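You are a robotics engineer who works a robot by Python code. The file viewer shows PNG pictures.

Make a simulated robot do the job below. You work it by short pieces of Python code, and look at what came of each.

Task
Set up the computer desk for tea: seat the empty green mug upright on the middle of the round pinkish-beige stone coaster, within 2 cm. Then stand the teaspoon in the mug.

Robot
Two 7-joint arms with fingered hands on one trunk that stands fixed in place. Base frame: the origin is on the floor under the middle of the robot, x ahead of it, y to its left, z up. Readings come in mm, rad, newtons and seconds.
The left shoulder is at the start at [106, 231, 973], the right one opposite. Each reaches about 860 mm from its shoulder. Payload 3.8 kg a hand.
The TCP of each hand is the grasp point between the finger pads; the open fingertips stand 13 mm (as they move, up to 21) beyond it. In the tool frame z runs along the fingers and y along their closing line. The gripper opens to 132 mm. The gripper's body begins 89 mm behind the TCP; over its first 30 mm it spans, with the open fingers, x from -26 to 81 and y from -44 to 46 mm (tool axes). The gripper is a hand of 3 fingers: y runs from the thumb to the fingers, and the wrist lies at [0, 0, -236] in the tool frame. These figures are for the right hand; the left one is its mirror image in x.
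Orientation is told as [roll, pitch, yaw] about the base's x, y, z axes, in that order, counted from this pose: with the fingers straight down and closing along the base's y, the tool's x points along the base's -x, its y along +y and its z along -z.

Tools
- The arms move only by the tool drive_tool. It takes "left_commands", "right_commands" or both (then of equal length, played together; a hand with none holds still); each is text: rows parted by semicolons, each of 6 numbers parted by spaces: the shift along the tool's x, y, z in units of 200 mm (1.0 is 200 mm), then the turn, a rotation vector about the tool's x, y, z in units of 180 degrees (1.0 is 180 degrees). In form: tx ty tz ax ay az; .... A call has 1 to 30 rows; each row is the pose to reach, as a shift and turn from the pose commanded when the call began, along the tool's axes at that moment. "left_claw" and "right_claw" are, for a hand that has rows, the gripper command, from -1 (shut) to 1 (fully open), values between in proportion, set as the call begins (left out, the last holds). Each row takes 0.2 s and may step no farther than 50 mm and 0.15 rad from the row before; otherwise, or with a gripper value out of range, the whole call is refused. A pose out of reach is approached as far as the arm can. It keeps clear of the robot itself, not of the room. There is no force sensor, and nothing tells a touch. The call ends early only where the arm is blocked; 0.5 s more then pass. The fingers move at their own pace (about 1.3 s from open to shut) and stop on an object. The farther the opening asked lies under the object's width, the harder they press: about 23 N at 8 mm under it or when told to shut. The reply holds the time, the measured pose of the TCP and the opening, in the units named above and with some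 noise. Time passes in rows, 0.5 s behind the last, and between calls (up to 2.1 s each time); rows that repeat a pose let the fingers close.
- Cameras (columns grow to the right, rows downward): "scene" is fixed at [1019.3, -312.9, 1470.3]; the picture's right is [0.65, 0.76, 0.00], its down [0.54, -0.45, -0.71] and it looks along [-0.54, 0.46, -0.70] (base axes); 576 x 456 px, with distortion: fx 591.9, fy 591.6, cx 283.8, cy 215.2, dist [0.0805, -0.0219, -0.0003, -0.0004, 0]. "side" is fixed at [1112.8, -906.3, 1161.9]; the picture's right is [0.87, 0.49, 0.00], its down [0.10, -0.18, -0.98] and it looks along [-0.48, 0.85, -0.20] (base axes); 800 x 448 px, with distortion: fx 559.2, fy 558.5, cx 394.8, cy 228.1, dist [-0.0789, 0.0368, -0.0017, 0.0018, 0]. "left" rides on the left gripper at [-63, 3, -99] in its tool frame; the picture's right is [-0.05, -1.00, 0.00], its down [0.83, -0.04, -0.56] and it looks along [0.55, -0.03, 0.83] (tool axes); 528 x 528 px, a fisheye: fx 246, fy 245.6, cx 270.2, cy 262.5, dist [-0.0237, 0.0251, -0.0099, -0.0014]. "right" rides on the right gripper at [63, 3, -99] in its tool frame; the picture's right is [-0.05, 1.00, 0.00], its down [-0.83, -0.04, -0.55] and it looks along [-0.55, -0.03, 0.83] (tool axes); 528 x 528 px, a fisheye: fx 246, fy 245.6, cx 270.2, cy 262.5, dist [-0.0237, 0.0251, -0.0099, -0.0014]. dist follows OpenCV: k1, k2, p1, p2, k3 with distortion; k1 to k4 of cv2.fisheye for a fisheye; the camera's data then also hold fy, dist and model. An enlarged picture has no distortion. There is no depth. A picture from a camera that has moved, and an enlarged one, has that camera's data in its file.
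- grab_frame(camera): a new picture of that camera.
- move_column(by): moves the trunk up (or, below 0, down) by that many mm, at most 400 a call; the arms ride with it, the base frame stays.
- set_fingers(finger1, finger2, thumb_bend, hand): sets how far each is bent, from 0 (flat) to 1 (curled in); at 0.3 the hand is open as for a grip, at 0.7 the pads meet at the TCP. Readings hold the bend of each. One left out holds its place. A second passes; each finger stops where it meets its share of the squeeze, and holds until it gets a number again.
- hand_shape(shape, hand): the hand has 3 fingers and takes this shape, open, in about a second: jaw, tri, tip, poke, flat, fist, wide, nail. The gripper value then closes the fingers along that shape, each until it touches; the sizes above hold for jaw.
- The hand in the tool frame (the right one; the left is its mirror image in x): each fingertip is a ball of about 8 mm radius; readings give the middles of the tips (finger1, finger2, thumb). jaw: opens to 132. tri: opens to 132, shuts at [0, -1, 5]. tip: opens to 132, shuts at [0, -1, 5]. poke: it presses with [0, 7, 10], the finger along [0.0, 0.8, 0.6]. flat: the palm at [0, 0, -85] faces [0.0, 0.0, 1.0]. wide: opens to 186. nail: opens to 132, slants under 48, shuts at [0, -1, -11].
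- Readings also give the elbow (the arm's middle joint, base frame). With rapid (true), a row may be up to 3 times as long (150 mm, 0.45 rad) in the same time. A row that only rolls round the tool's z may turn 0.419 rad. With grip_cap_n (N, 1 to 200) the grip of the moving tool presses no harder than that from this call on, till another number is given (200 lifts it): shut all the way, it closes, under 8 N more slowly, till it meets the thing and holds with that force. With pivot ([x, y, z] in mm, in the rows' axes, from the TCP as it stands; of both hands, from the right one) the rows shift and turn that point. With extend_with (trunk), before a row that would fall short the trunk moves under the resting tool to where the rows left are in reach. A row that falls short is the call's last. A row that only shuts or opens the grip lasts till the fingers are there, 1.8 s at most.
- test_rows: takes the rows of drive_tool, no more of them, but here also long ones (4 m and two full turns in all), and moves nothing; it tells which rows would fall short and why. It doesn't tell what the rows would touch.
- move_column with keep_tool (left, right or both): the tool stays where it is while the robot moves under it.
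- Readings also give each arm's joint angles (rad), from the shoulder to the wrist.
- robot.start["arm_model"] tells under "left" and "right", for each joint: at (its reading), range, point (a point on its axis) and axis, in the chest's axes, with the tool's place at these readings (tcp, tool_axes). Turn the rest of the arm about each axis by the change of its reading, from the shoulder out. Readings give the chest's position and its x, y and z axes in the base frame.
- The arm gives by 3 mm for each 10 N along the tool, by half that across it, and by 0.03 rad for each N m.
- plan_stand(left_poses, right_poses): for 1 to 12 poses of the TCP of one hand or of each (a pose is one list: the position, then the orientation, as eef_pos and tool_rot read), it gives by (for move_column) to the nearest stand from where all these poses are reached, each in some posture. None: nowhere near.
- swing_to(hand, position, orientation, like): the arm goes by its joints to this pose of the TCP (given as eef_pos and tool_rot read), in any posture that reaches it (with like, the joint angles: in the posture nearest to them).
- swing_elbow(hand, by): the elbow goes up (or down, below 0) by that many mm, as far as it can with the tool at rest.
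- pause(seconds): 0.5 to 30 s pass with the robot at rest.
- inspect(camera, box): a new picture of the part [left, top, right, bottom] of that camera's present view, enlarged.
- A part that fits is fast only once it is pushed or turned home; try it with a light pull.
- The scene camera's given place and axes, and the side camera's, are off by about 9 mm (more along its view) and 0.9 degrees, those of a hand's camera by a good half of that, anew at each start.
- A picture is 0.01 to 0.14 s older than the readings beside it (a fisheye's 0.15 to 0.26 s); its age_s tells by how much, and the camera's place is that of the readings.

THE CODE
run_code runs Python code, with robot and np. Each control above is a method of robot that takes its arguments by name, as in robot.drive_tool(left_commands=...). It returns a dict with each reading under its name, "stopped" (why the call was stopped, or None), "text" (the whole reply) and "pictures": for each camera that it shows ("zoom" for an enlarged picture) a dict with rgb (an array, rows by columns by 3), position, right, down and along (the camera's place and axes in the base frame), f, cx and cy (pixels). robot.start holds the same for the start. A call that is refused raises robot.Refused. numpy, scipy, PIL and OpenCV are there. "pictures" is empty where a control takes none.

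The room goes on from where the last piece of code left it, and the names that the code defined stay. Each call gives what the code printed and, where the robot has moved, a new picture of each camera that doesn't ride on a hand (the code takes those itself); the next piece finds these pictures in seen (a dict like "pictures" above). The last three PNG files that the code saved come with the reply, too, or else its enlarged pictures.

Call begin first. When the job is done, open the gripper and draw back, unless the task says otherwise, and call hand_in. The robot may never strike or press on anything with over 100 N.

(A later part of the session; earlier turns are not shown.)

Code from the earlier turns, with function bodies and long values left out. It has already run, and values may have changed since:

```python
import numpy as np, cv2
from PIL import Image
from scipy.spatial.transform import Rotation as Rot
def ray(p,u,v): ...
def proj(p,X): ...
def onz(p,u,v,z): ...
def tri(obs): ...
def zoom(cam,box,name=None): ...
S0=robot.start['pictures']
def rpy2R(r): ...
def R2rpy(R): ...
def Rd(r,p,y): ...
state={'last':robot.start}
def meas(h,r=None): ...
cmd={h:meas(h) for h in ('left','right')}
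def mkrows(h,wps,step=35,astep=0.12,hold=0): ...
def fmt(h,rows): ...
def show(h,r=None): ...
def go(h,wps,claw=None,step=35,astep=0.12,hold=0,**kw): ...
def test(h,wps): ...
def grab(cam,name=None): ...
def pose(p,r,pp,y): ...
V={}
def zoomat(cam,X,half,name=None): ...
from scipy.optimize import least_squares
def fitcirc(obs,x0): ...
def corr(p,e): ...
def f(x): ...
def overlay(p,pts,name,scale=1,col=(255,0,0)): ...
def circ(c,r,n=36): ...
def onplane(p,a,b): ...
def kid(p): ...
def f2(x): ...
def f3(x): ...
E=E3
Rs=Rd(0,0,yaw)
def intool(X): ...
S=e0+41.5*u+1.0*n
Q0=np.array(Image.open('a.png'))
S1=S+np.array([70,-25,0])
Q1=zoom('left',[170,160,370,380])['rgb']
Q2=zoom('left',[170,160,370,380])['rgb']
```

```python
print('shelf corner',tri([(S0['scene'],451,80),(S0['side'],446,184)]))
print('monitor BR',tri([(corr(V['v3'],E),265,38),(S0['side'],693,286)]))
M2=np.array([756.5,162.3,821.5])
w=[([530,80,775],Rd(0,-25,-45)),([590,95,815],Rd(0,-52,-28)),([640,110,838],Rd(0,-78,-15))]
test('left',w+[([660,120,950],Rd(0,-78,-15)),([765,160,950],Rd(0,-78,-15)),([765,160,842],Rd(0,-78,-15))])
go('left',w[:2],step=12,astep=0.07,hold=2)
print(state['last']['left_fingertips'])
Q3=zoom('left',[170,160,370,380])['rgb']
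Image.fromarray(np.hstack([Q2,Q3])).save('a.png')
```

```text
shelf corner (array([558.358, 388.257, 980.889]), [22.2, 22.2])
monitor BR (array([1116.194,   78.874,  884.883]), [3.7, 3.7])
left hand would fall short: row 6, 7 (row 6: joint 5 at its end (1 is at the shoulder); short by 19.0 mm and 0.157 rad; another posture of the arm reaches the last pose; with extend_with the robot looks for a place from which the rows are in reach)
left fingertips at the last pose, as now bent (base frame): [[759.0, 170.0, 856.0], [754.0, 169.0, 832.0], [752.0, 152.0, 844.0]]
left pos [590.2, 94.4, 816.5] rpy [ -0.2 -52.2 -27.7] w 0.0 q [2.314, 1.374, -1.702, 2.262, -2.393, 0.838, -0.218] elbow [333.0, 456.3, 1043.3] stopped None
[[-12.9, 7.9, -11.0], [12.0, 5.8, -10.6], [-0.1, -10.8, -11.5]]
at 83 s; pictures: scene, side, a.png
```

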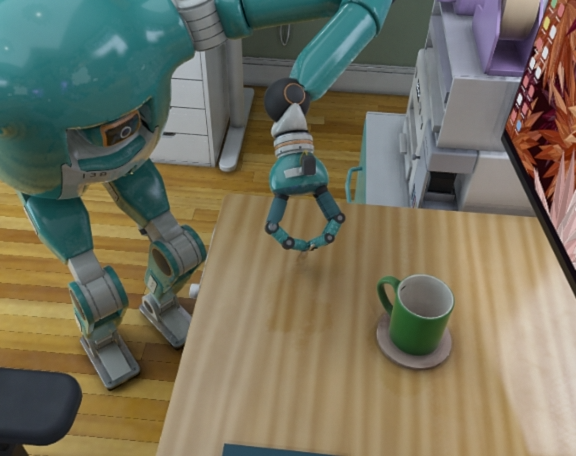

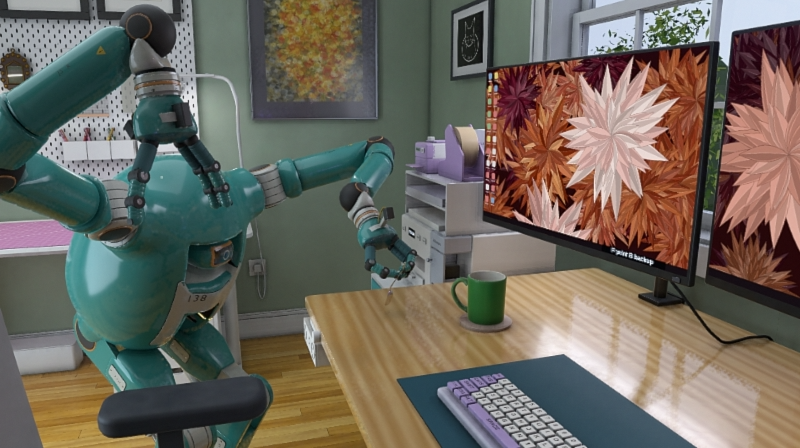

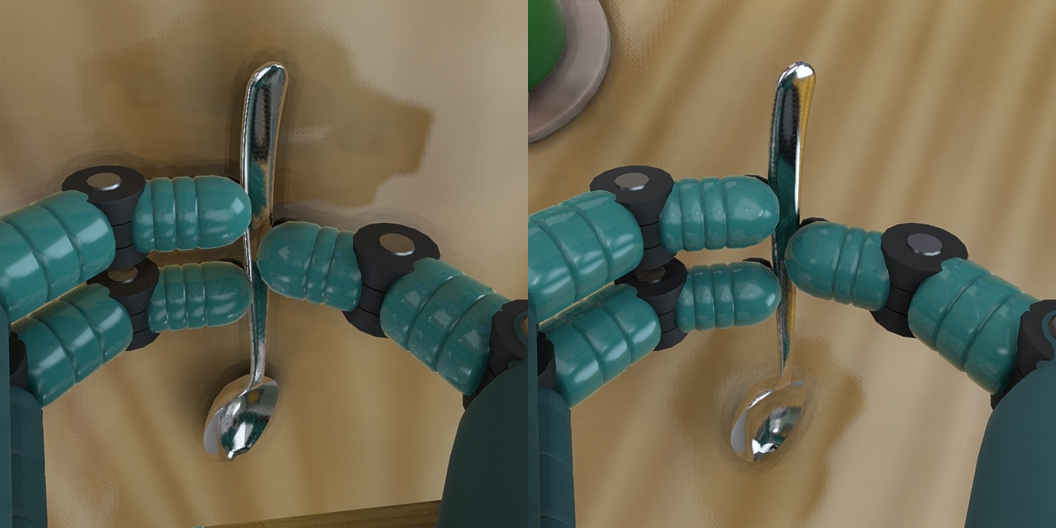

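```python
AM=robot.start['arm_model']['left']
def fk(q,r=None):
    r=r or state['last']
    cp=np.array(r['chest position']); CA=np.array(r['chest axes']).T
    R=np.eye(3); t=np.zeros(3); pts=[]
    for i in range(7):
        a=np.array(AM['axis'][i]); a/=np.linalg.norm(a); p=np.array(AM['point'][i])
        pts.append(cp+CA@(R@p+t))
        Ri=Rot.from_rotvec(a*(q[i]-AM['at'][i])).as_matrix()
        t=R@(p-Ri@p)+t; R=R@Ri
    return cp+CA@(R@np.array(AM['tcp'])+t), CA@R@np.array(AM['tool_axes']).T, pts
qn=np.array(state['last']['left_joint angles']); P,Rr,pts=fk(qn); print(P,np.degrees(R2rpy(Rr)),pts[3])
def ik(p,R,ez,q0):
    def g(q):
        P,Rr,pts=fk(q); return np.r_[P-p,200*Rot.from_matrix(Rr.T@R).as_rotvec(),0.2*(pts[3][2]-ez)]
    s=least_squares(g,q0); return s.x,fk(s.x)[2][3],round(s.cost,2)
for pit,yw in ((-78,-15),(-72,-15),(-72,0),(-78,10),(-72,-30)):
    for ez in (1040,980,920,860):
        for p in ([765,160,842],[765,160,950]):
            print(pit,yw,ez,p[2],*ik(np.array(p,float),Rd(0,pit,yw),ez,qn))
```

```text
[589.703  95.814 814.977] [ -0.234 -52.04  -27.632] [ 332.359  455.671 1041.39 ]
-78 -15 1040 842 [ 2.365  1.193 -2.047  1.777 -3.26   0.718  0.597] [ 368.563  413.037 1040.   ] 0.0
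-78 -15 1040 950 [ 2.302  1.315 -1.628  1.797 -2.779  0.673 -0.005] [ 345.716  442.045 1040.   ] 0.0
-78 -15 980 842 [ 2.038  1.248 -1.584  1.782 -3.14   0.704  0.229] [359.986 440.162 980.   ] 0.0
-78 -15 980 950 [ 1.967  1.279 -1.163  1.794 -2.687  0.76  -0.311] [351.579 449.92  980.   ] 0.0
-78 -15 920 842 [ 1.732  1.206 -1.152  1.778 -3.028  0.716 -0.109] [351.542 448.881 920.   ] 0.0
-78 -15 920 950 [ 1.713  1.162 -0.777  1.784 -2.65   0.86  -0.582] [357.545 441.799 920.   ] 0.0
-78 -15 860 842 [ 1.496  1.088 -0.789  1.769 -2.939  0.751 -0.436] [343.094 441.268 860.   ] 0.0
-78 -15 860 950 [ 1.547  0.98  -0.462  1.775 -2.659  0.972 -0.848] [363.26  415.365 860.   ] 0.0
-72 -15 1040 842 [ 2.353  1.217 -1.955  1.764 -3.005  0.638  0.344] [ 364.513  418.721 1040.   ] 0.0
-72 -15 1040 950 [ 2.292  1.306 -1.544  1.757 -2.505  0.695 -0.26 ] [ 347.725  439.763 1040.   ] 0.0
-72 -15 980 842 [ 2.025  1.251 -1.492  1.768 -2.868  0.686 -0.026] [359.271 441.024 980.   ] 0.0
-72 -15 980 950 [ 1.97   1.253 -1.086  1.752 -2.471  0.829 -0.513] [356.669 444.078 980.   ] 0.0
-72 -15 920 842 [ 1.731  1.192 -1.071  1.762 -2.779  0.755 -0.341] [354.096 445.931 920.   ] 0.0
-72 -15 920 950 [ 1.733  1.122 -0.709  1.742 -2.492  0.967 -0.74 ] [365.593 431.701 920.   ] 0.0
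-72 -15 860 842 [ 1.511  1.061 -0.72   1.753 -2.736  0.838 -0.629] [348.811 434.469 860.   ] 0.0
-72 -15 860 950 [ 1.583  0.922 -0.391  1.733 -2.562  1.112 -0.978] [374.077 398.836 860.   ] 0.0
-72 0 1040 842 [ 2.362  1.092 -1.924  1.772 -2.833  0.998  0.347] [ 386.504  384.117 1040.   ] 0.0
-72 0 1040 950 [ 2.306  1.18  -1.522  1.765 -2.59   1.071 -0.081] [ 372.601  407.148 1040.   ] 0.0
-72 0 980 842 [ 2.076  1.125 -1.52   1.775 -2.857  1.067  0.089] [384.152 406.764 980.   ] 0.0
-72 0 980 950 [ 2.028  1.129 -1.124  1.761 -2.649  1.18  -0.292] [381.975 410.132 980.   ] 0.0
-72 0 920 842 [ 1.814  1.077 -1.147  1.771 -2.897  1.124 -0.148] [379.482 412.196 920.   ] 0.0
-72 0 920 950 [ 1.81   1.006 -0.78   1.752 -2.738  1.278 -0.507] [389.049 396.604 920.   ] 0.0
-72 0 860 842 [ 1.602  0.961 -0.818  1.763 -2.956  1.171 -0.386] [372.507 401.45  860.   ] 0.0
-72 0 860 950 [ 1.654  0.817 -0.475  1.743 -2.865  1.361 -0.751] [392.974 362.918 860.   ] 0.0
-78 10 1040 842 [ 2.386  0.951 -2.004  1.731 -2.849  1.251  0.512] [ 405.231  343.179 1040.   ] 0.0
-78 10 1040 950 [ 2.33   1.073 -1.597  1.751 -2.736  1.297  0.11 ] [ 390.245  377.098 1040.   ] 0.0
-78 10 980 842 [ 2.125  1.007 -1.628  1.735 -2.953  1.309  0.267] [403.207 372.037 980.   ] 0.0
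-78 10 980 950 [ 2.072  1.04  -1.23   1.749 -2.84   1.373 -0.102] [397.473 383.568 980.   ] 0.0
-78 10 920 842 [ 1.876  0.982 -1.275  1.733 -3.057  1.34   0.041] [396.859 382.362 920.   ] 0.0
-78 10 920 950 [ 1.855  0.94  -0.901  1.741 -2.962  1.426 -0.319] [400.957 374.023 920.   ] 0.0
-78 10 860 842 [ 1.662  0.89  -0.953  1.727 -3.168  1.346 -0.187] [386.643 376.351 860.   ] 0.0
-78 10 860 950 [ 1.687  0.775 -0.603  1.733 -3.112  1.45  -0.561] [399.9   346.135 860.   ] 0.0
-72 -30 1040 842 [ 2.354  1.277 -2.007  1.653 -3.446  0.25   0.662] [ 352.243  434.426 1040.   ] 0.0
-72 -30 1040 950 [ 2.291  1.369 -1.587  1.647 -2.072  0.323 -0.777] [ 333.861  454.667 1040.   ] 0.0
-72 -30 980 842 [ 1.994  1.316 -1.483  1.657 -2.703  0.268 -0.289] [344.613 457.496 980.   ] 0.0
-72 -30 980 950 [ 1.933  1.318 -1.068  1.641 -2.016  0.521 -1.025] [341.788 460.384 980.   ] 0.0
-72 -30 920 842 [ 1.676  1.249 -1.011  1.651 -2.348  0.4   -0.843] [339.224 462.11  920.   ] 0.0
-72 -30 920 950 [ 1.684  1.178 -0.649  1.63  -2.06   0.725 -1.201] [351.765 448.546 920.   ] 0.0
-72 -30 860 842 [ 1.457  1.105 -0.63   1.64  -2.246  0.57  -1.166] [335.726 449.455 860.   ] 0.0
-72 -30 860 950 [ 1.543  0.964 -0.303  1.621 -2.163  0.946 -1.38 ] [363.853 414.496 860.   ] 0.0
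at 83 s; pictures: none, as the robot has not moved
```

```python
for pit,yw in ((-69,-8),(-68,-15),(-70,0),(-67,-8)):
    print(pit,yw,*ik(np.array([765,160,842.]),Rd(0,pit,yw),1030,qn))
Ri=Rd(0,-68,-8)
w=[([640,110,850],Rd(0,-64,-12))]
test('left',w+[([655,120,945],Ri),([765,160,945],Ri),([765,160,838],Ri)])
go('left',w,step=12,astep=0.06,hold=2)
Qp=zoom('left',[170,160,370,380],'a')
pm,Rm=meas('left')
Zs=zoomat('side',pm+[-10,0,-25],45,'b'); Zc=zoomat('scene',pm+[-10,0,-25],55,'c')
```

```text
-69 -8 [ 2.299  1.184 -1.822  1.768 -2.796  0.805  0.173] [ 372.717  411.144 1030.   ] 0.0
-68 -15 [ 2.291  1.235 -1.82   1.747 -2.783  0.623  0.089] [ 362.906  424.803 1030.   ] 0.0
-70 0 [ 2.31   1.11  -1.827  1.765 -2.777  0.997  0.245] [ 385.5    390.675 1030.   ] 0.0
-67 -8 [ 2.296  1.186 -1.795  1.757 -2.719  0.797  0.101] [ 372.461  411.522 1030.   ] 0.0
every row is in reach
left fingertips at the last pose, as now bent (base frame): [[760.0, 169.0, 853.0], [751.0, 168.0, 831.0], [753.0, 150.0, 842.0]]
left pos [641.2, 109.6, 850.8] rpy [  0.2 -64.2 -12.1] w 0.0 q [2.255, 1.267, -1.635, 2.213, -2.677, 1.131, 0.094] elbow [358.0, 429.9, 1028.3] stopped None
at 85 s; pictures: scene, side, a.png, b.png, c.png
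```

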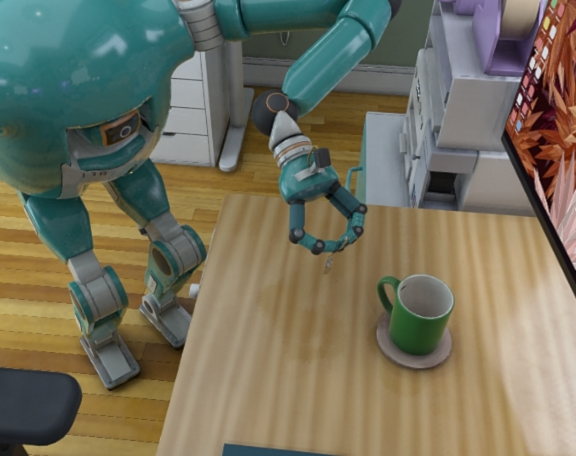

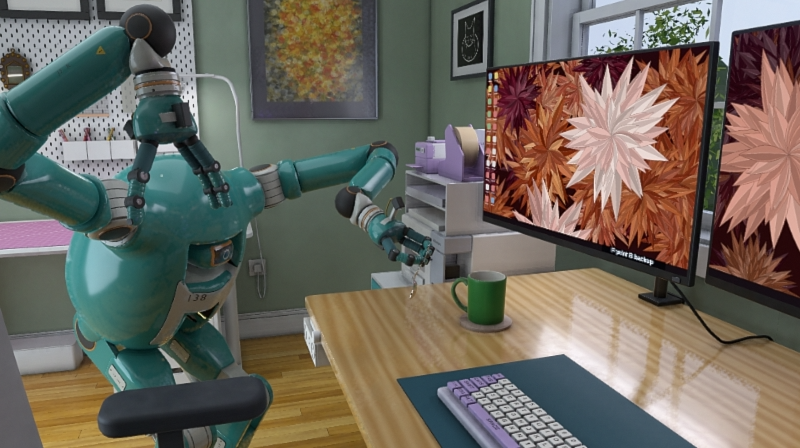

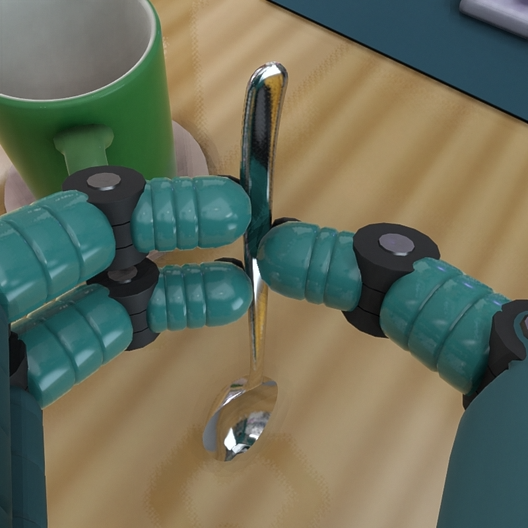

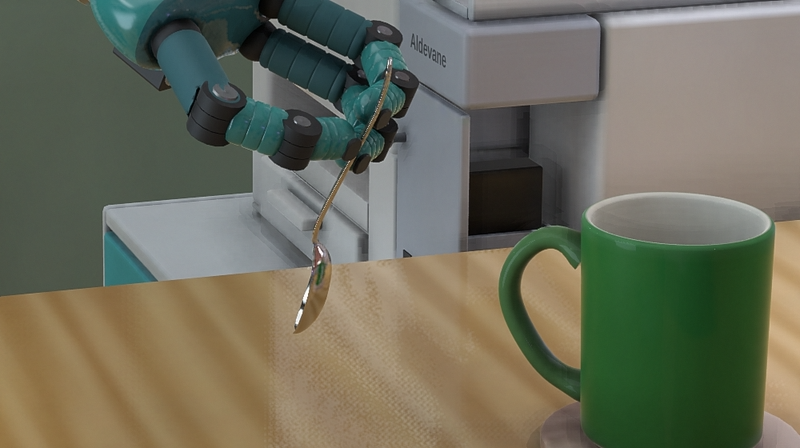

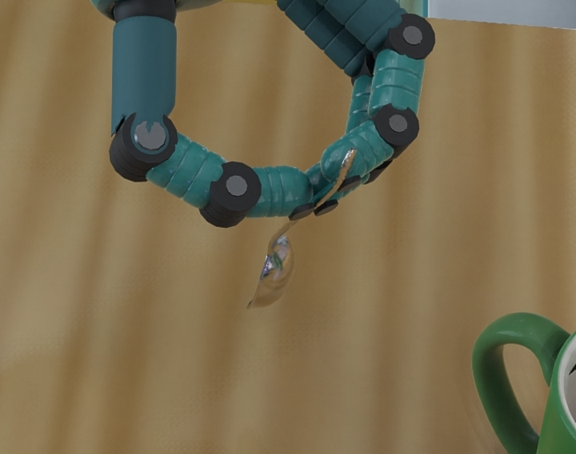

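```python
def shiftcam(p,X,u_,v_):
    o,d=ray(p,u_,v_); off=(X-o)-d*((X-o)@d); q=dict(p); q['position']=np.array(p['position'])+off; return q,off
zs_,offs=shiftcam(Zs,M2,678,219); print(offs)
_,offc=shiftcam(S0['scene'],M2,425,296); print(offc)
zc_=dict(Zc); zc_['position']=np.array(Zc['position'])+offc
qp=corr(Qp,E)
tipw=tri([(qp,230,461),(zs_,295,333),(zc_,248,309)]); endw=tri([(qp,273,62),(zs_,390,58),(zc_,353,150)]); nkw=tri([(qp,256,384),(zs_,316,243),(zc_,276,236)])
print(tipw,endw,nkw,np.linalg.norm(tipw[0]-endw[0]))
tipT,endT,nkT=[intool(x[0]) for x in (tipw,endw,nkw)]; print(tipT,endT,nkT)
print('tip offset at insertion',Ri@tipT,'neck',Ri@nkT,'end',Ri@endT)
```

```text
[21.647  4.623 -9.871]
[-4.908  2.704  3.897]
(array([599.14 , 120.982, 756.312]), [1.1, 1.6, 1.7]) (array([651.024, 106.732, 891.567]), [1.8, 2.5, 3.3]) (array([612.407, 114.783, 805.637]), [3.0, 3.6, 5.2]) 145.56376990210578
[104.007   2.315   1.905] [-41.15   -0.722  -8.535] [53.384 -0.943 -6.698]
tip offset at insertion [-36.511   7.469 -97.148] neck [-26.084   2.714 -46.988] end [ 7.328 -1.759 41.351]
at 85 s; pictures: none, as the robot has not moved
```

```python
tipT=np.array([100.,2.3,1.0]); bowlT=np.array([77.,2,-2])
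Ri=Rd(0,-68,-8)@Rot.from_rotvec([0,0,np.radians(7)]).as_matrix()
to=Ri@tipT; print(to)
I=np.array([M2[0]-14-to[0],M2[1]+5-to[1],0]); print(I)
w=[([655,115,940],Ri),(I+[0,0,940],Ri)]
test('left',w+[(I+[0,0,836],Ri)])
go('left',w,step=14,astep=0.06,hold=2)
pm,Rm=meas('left')
p=corr(zoom('left',[160,150,380,400]),E)
overlay(p,circ(M2,40.2)+[pm+Rm@tipT,np.r_[(pm+Rm@tipT)[:2],M2[2]]],'a',2)
zoom('side',[420,195,550,335],'b'); zoom('scene',[340,200,500,380],'c');
```

```text
[-33.784  19.36  -92.142]
[776.284 147.94    0.   ]
every row is in reach
left fingertips at the last pose, as now bent (base frame): [[772.0, 155.0, 852.0], [763.0, 157.0, 829.0], [764.0, 138.0, 838.0]]
left pos [777.1, 148.2, 939.8] rpy [ 17.2 -66.7 -26.6] w 0.0 q [2.386, 1.19, -1.639, 1.682, -2.436, 0.834, -0.323] elbow [368.8, 406.6, 1054.8] stopped None
at 89 s; pictures: scene, side, a.png, b.png, c.png
```

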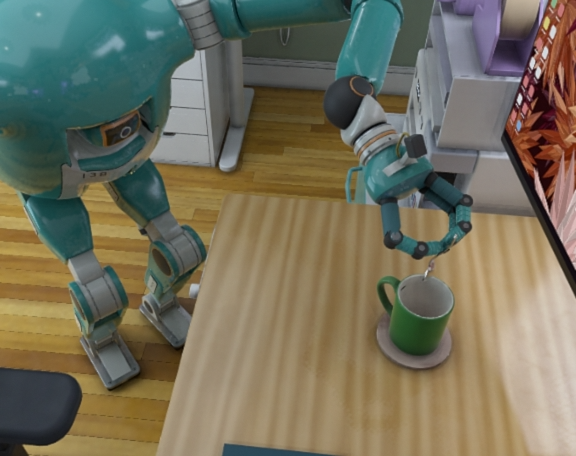

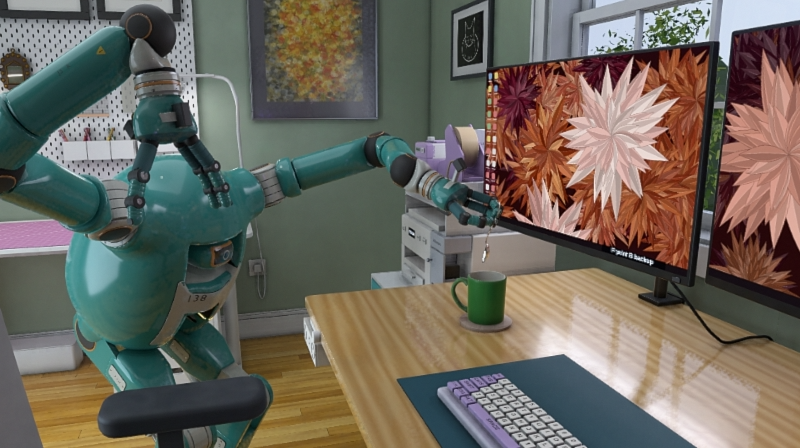

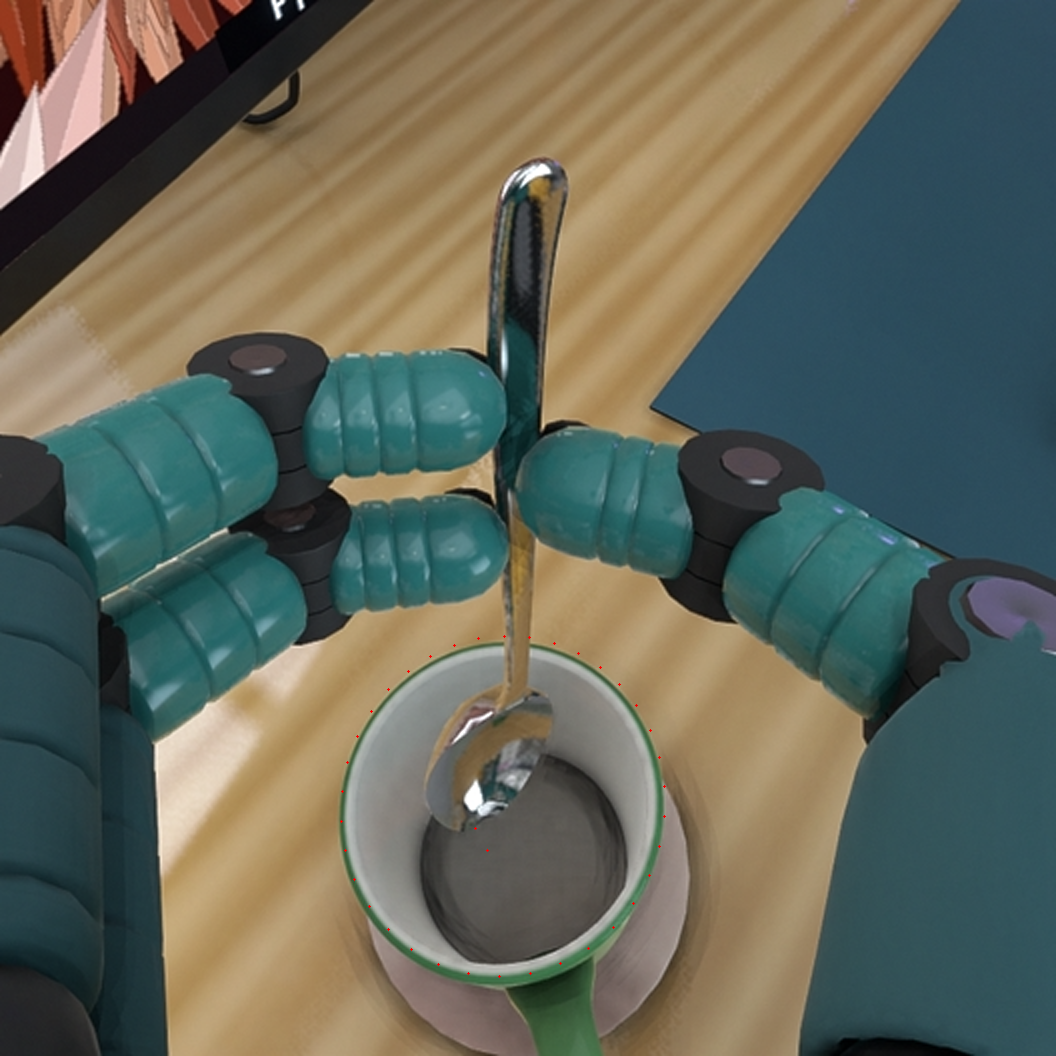

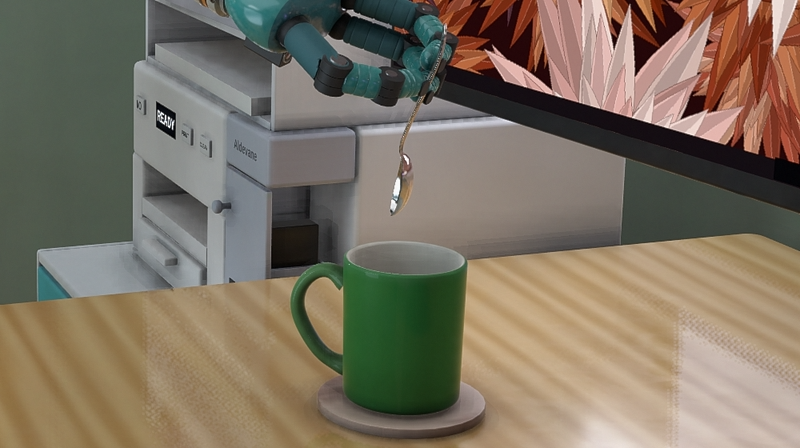

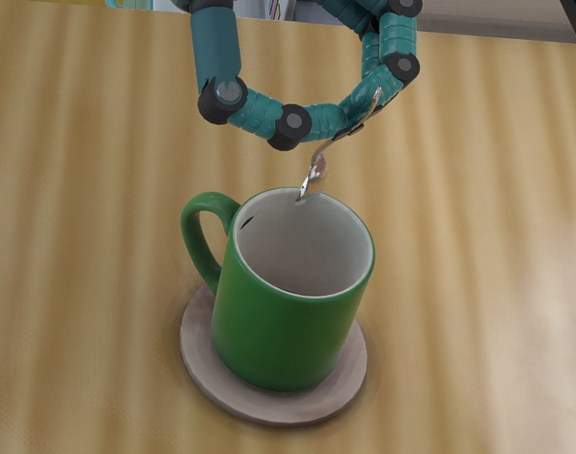

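```python
I=I+[-1,0,0]
go('left',[(I+[0,0,848],Ri)],step=10,hold=2)
pm,Rm=meas('left')
p=corr(zoom('left',[150,130,400,400]),E)
overlay(p,circ(M2,40.2)+[pm+Rm@tipT],'a',2)
zoom('side',[440,235,530,300],'b'); zoom('scene',[365,235,485,355],'c');
```

```text
left pos [774.7, 147.7, 848.5] rpy [ 17.  -66.9 -26.6] w 0.0 q [2.19, 1.157, -1.632, 1.719, -2.71, 0.833, -0.124] elbow [378.0, 409.3, 1008.2] stopped None
at 91 s; pictures: scene, side, a.png, b.png, c.png
```

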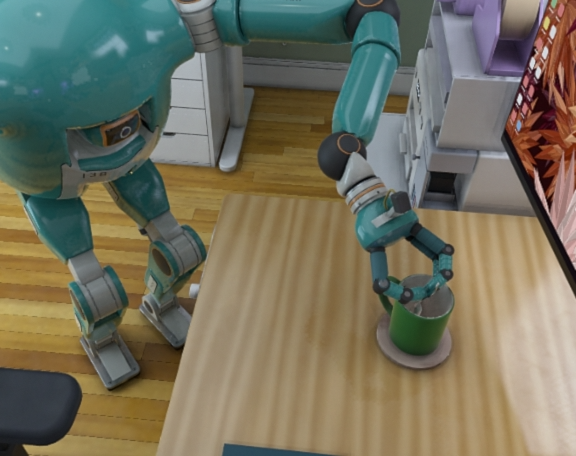

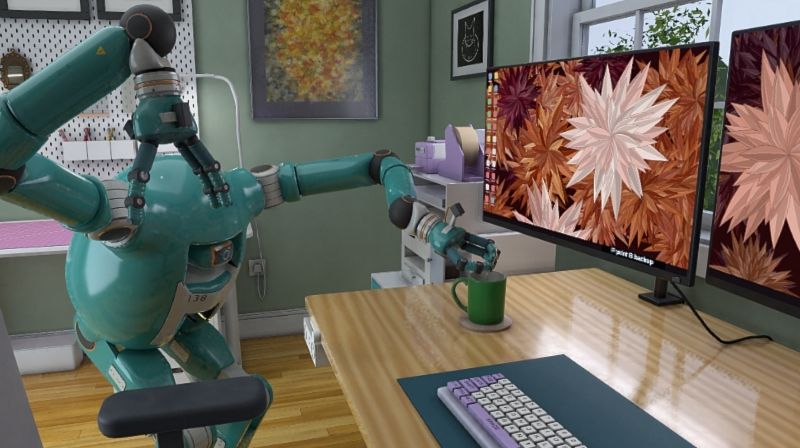

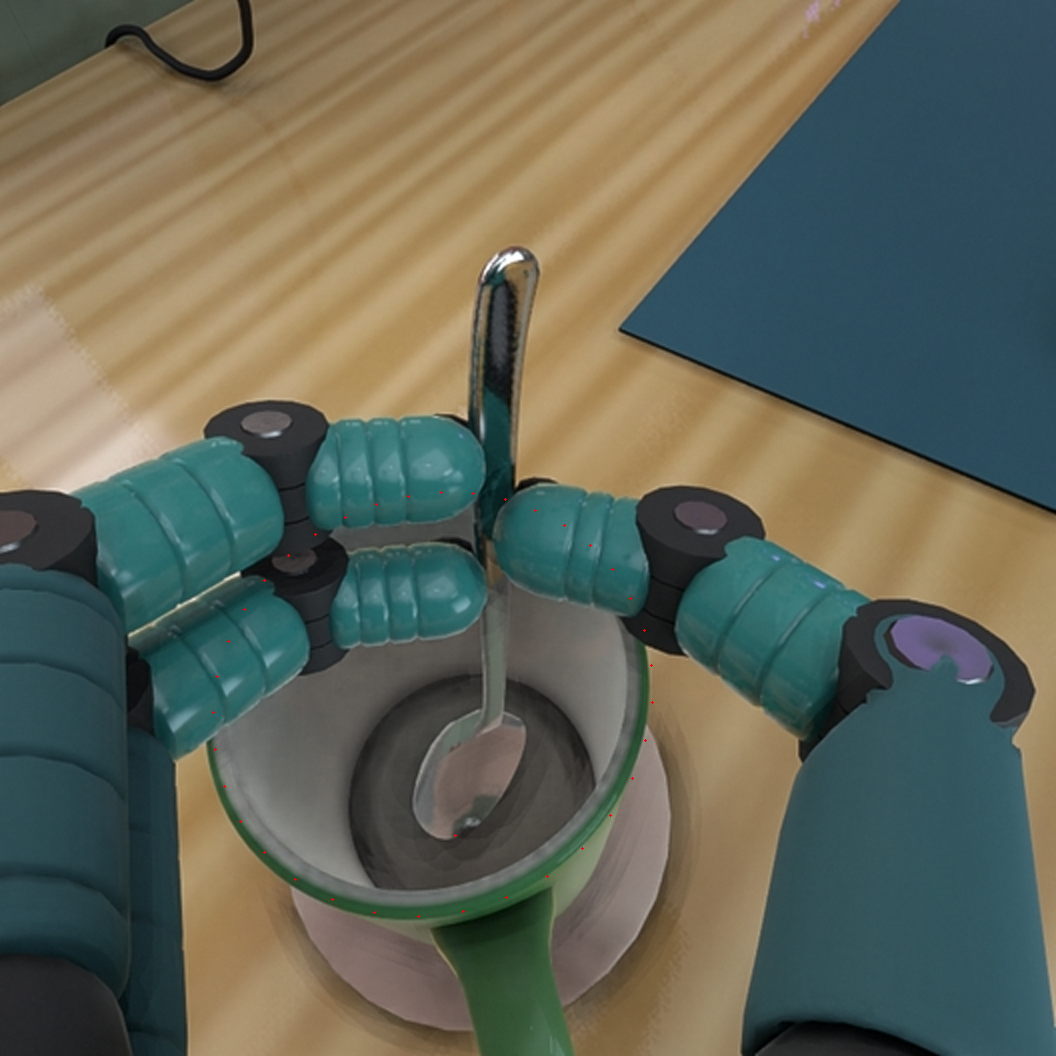

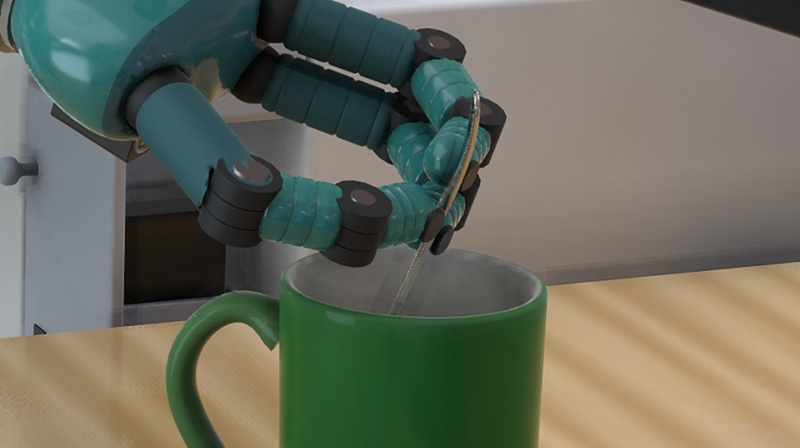

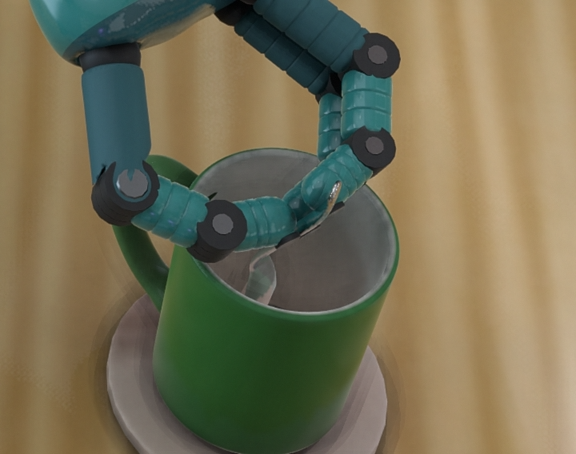

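```python
go('left',[(I+[0,0,837.5],Ri)],step=3,hold=2)
zoom('left',[150,130,400,400],'a')
zoom('side',[440,235,530,300],'b');
```

```text
left pos [774.9, 146.5, 837.9] rpy [ 17.  -66.9 -26.6] w 0.0 q [2.166, 1.147, -1.628, 1.71, -2.74, 0.831, -0.106] elbow [380.4, 405.0, 1002.7] stopped None
at 92 s; pictures: scene, side, a.png, b.png
```

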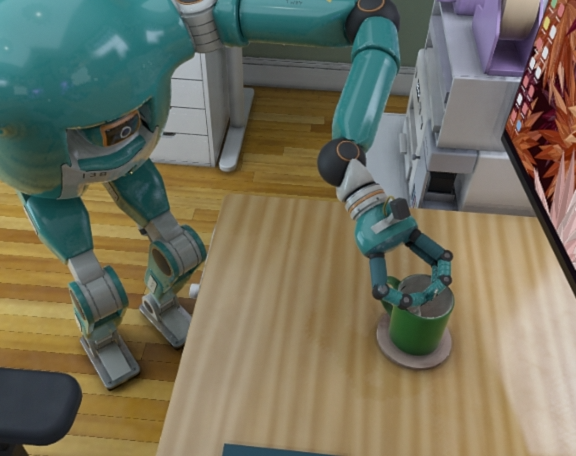

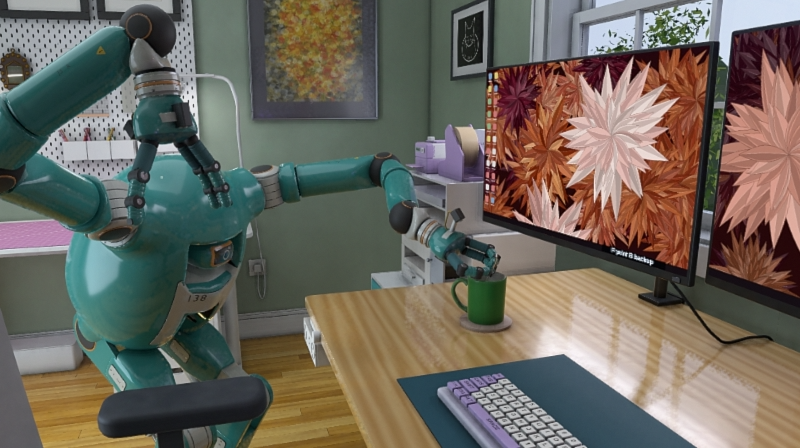

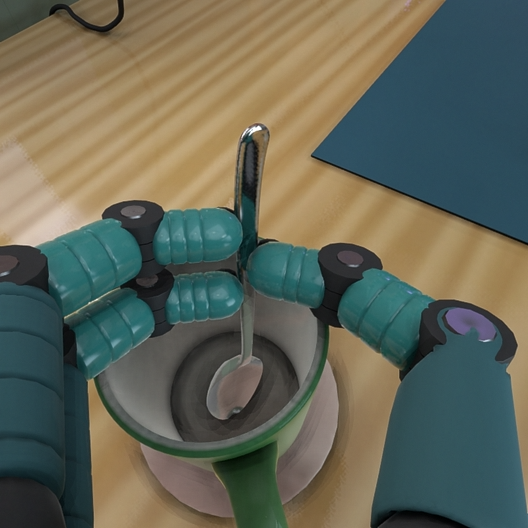

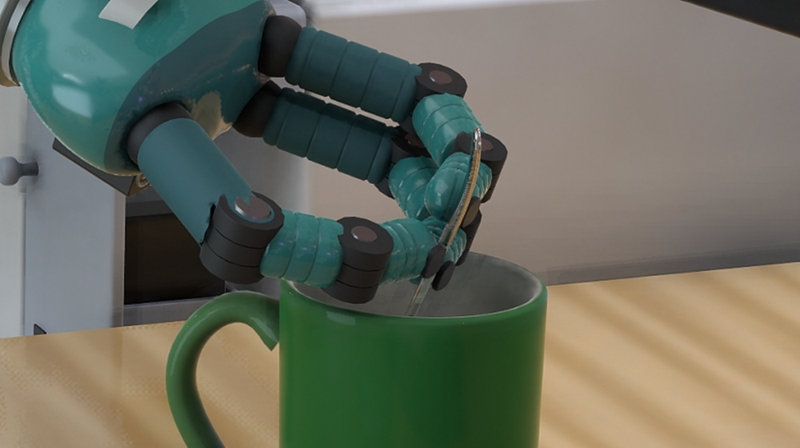

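```python
go('left',[cmd['left']],claw=-0.89,hold=3)
print(state['last']['left_fingertips'])
Qa=zoom('left',[150,130,400,400])['rgb']
go('left',[(I+[0,0,840],Ri)],claw=-0.62,hold=4)
print(state['last']['left_fingertips'])
Qb=zoom('left',[150,130,400,400])['rgb']
Image.fromarray(np.hstack([Qa,Qb])).save('a.png')
zoom('side',[440,235,530,300],'b'); zoom('scene',[365,235,485,355],'c');
```

```text
left pos [774.8, 146.6, 838.2] rpy [ 17.  -66.9 -26.6] w 7.4 q [2.166, 1.148, -1.628, 1.71, -2.738, 0.831, -0.108] elbow [380.4, 405.0, 1002.7] stopped None
[[-12.5, 12.7, -11.0], [12.0, 11.0, -11.8], [0.0, -12.7, -12.7]]
left pos [774.9, 148.9, 839.7] rpy [ 17.  -66.9 -26.6] w 22.9 q [2.169, 1.152, -1.628, 1.716, -2.735, 0.833, -0.112] elbow [382.0, 406.4, 1000.0] stopped None
[[-12.2, 19.6, -11.5], [11.3, 20.1, -10.0], [0.1, -21.1, -11.8]]
at 95 s; pictures: scene, side, a.png, b.png, c.png
```

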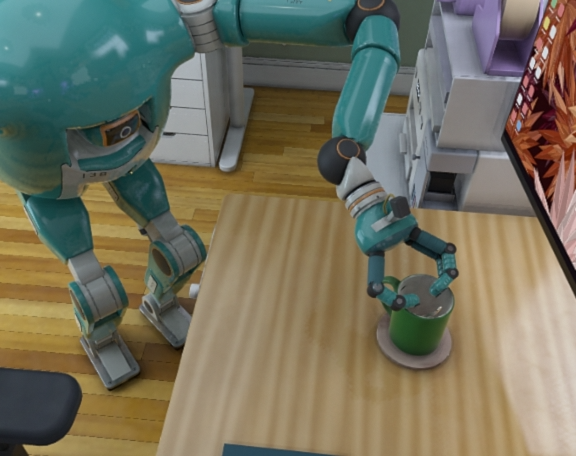

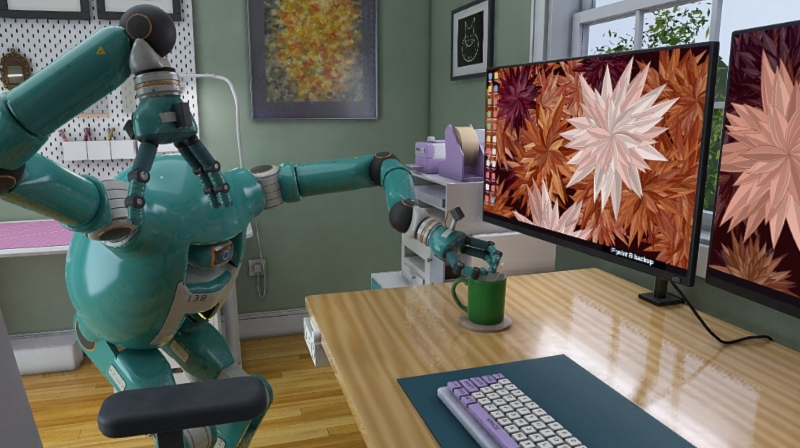

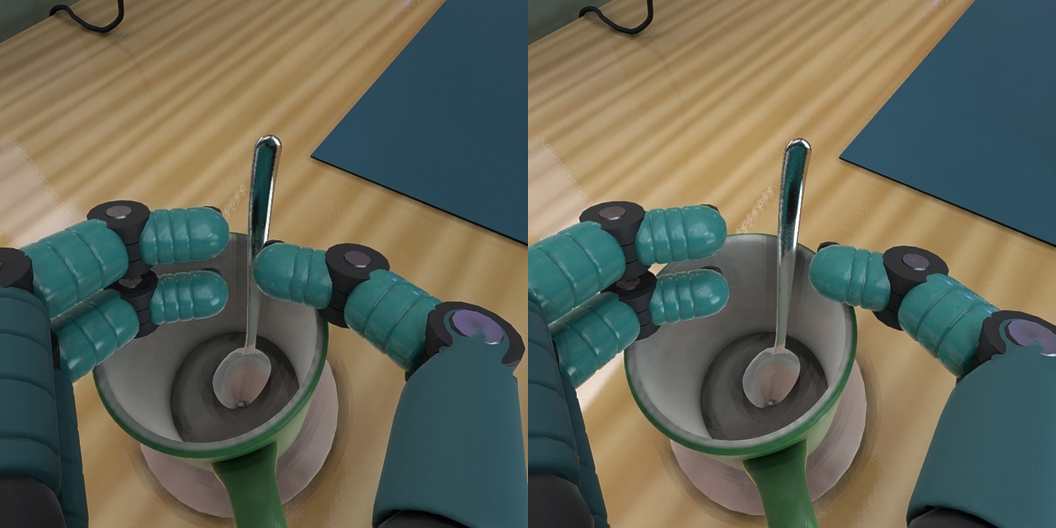

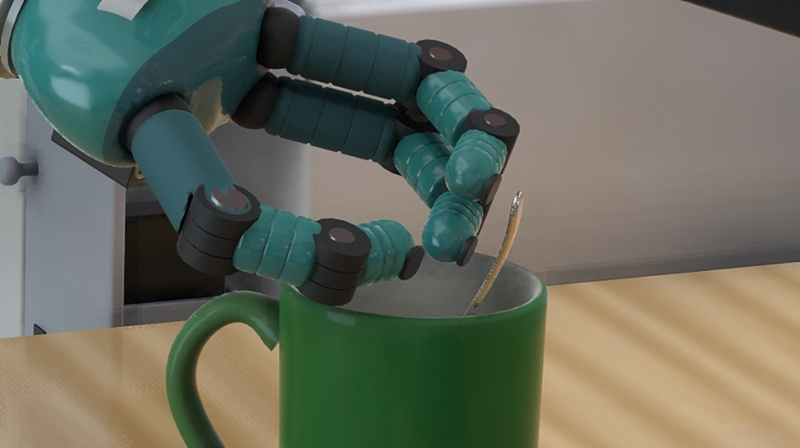

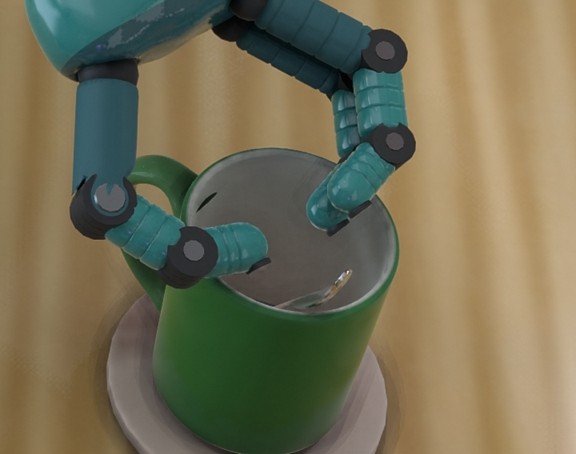

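```python
go('left',[(I+[-5,0,870],Ri),(I+[-60,5,925],Ri)],step=10,hold=1)
go('left',[([690,160,950],Rd(0,-45,-10))],claw=1,step=20,hold=2)
r=robot.hand_shape(shape='jaw',hand='left'); state['last']=r
Zf=zoomat('left',M2+[0,0,-40],70,'a')
go('left',[([520,190,1000],Rd(0,-25,0))],claw=1,step=30,hold=2)
state['last']=robot.pause(seconds=3)
Zsf=zoom('side',[430,245,545,345],'b'); Zcf=zoom('scene',[355,260,475,380],'c')
```

```text
left pos [715.4, 152.8, 927.1] rpy [ 17.2 -66.8 -26.8] w 22.9 q [2.361, 1.307, -1.623, 1.963, -2.536, 0.969, -0.197] elbow [344.3, 435.9, 1052.1] stopped None
left pos [690.0, 159.6, 949.8] rpy [ -0.3 -45.1  -9.9] w 131.4 q [2.529, 1.281, -1.578, 1.751, -1.791, 1.101, -0.613] elbow [342.3, 422.8, 1092.2] stopped None
left pos [520.6, 189.0, 1000.5] rpy [  0.1 -25.1   0. ] w 131.4 q [2.728, 1.396, -1.412, 1.943, -1.356, 1.662, -0.433] elbow [298.7, 443.8, 1121.1] stopped None
at 105 s; pictures: scene, side, a.png, b.png, c.png
```

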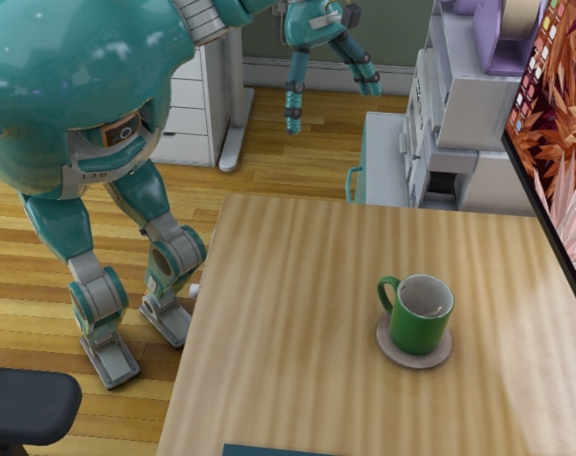

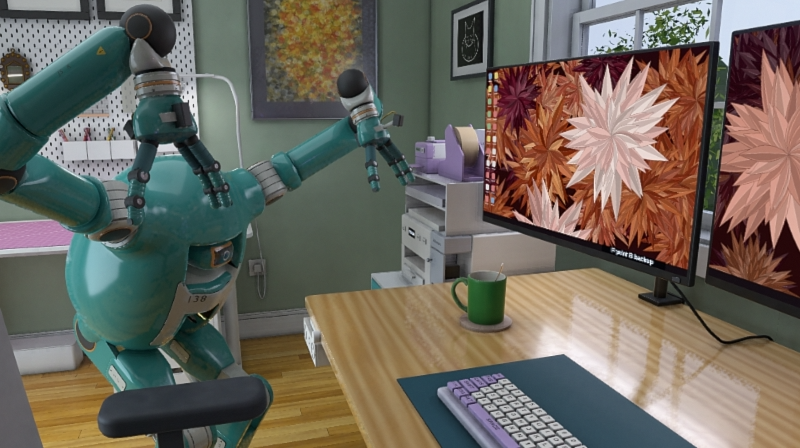

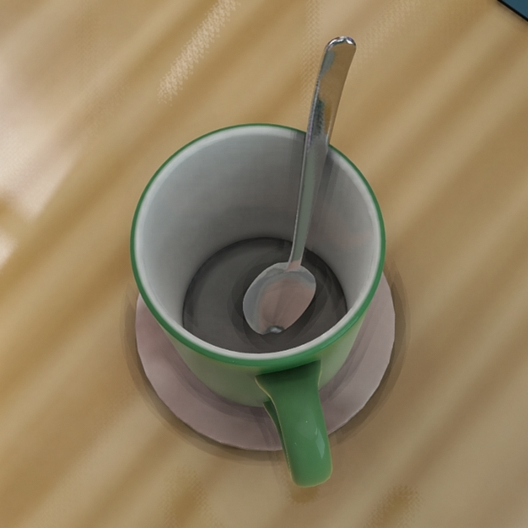

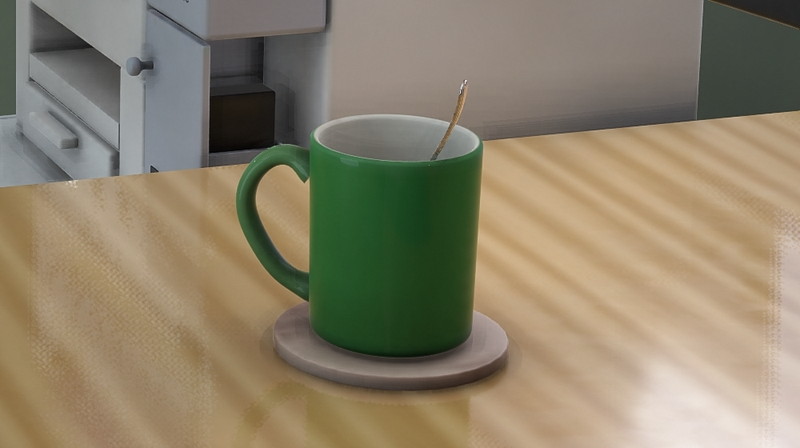

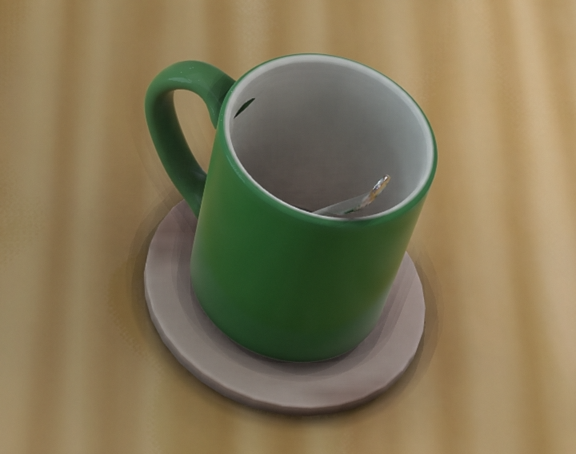

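```python
qf=corr(Zf,E)
def fit2(pts,z,x0):
    P=np.array([onz(qf,a,b,z)[:2] for a,b in pts])
    return least_squares(lambda x:np.hypot(*(P-x[:2]).T)-x[2],x0).x
a=fit2([(131,243),(386,243),(257,124),(257,366)],821.5,[756,162,40])
b=fit2([(135,325),(395,325),(262,450),(175,415),(358,412)],725.5,[756,162,55])
print(a,b,np.linalg.norm(a[:2]-b[:2]))
```

```text
[756.504 161.977  39.984] [756.361 161.88   55.264] 0.17356185275551775
at 105 s; pictures: none, as the robot has not moved
```

Request:
hand_in()

```text
Handed in.
```

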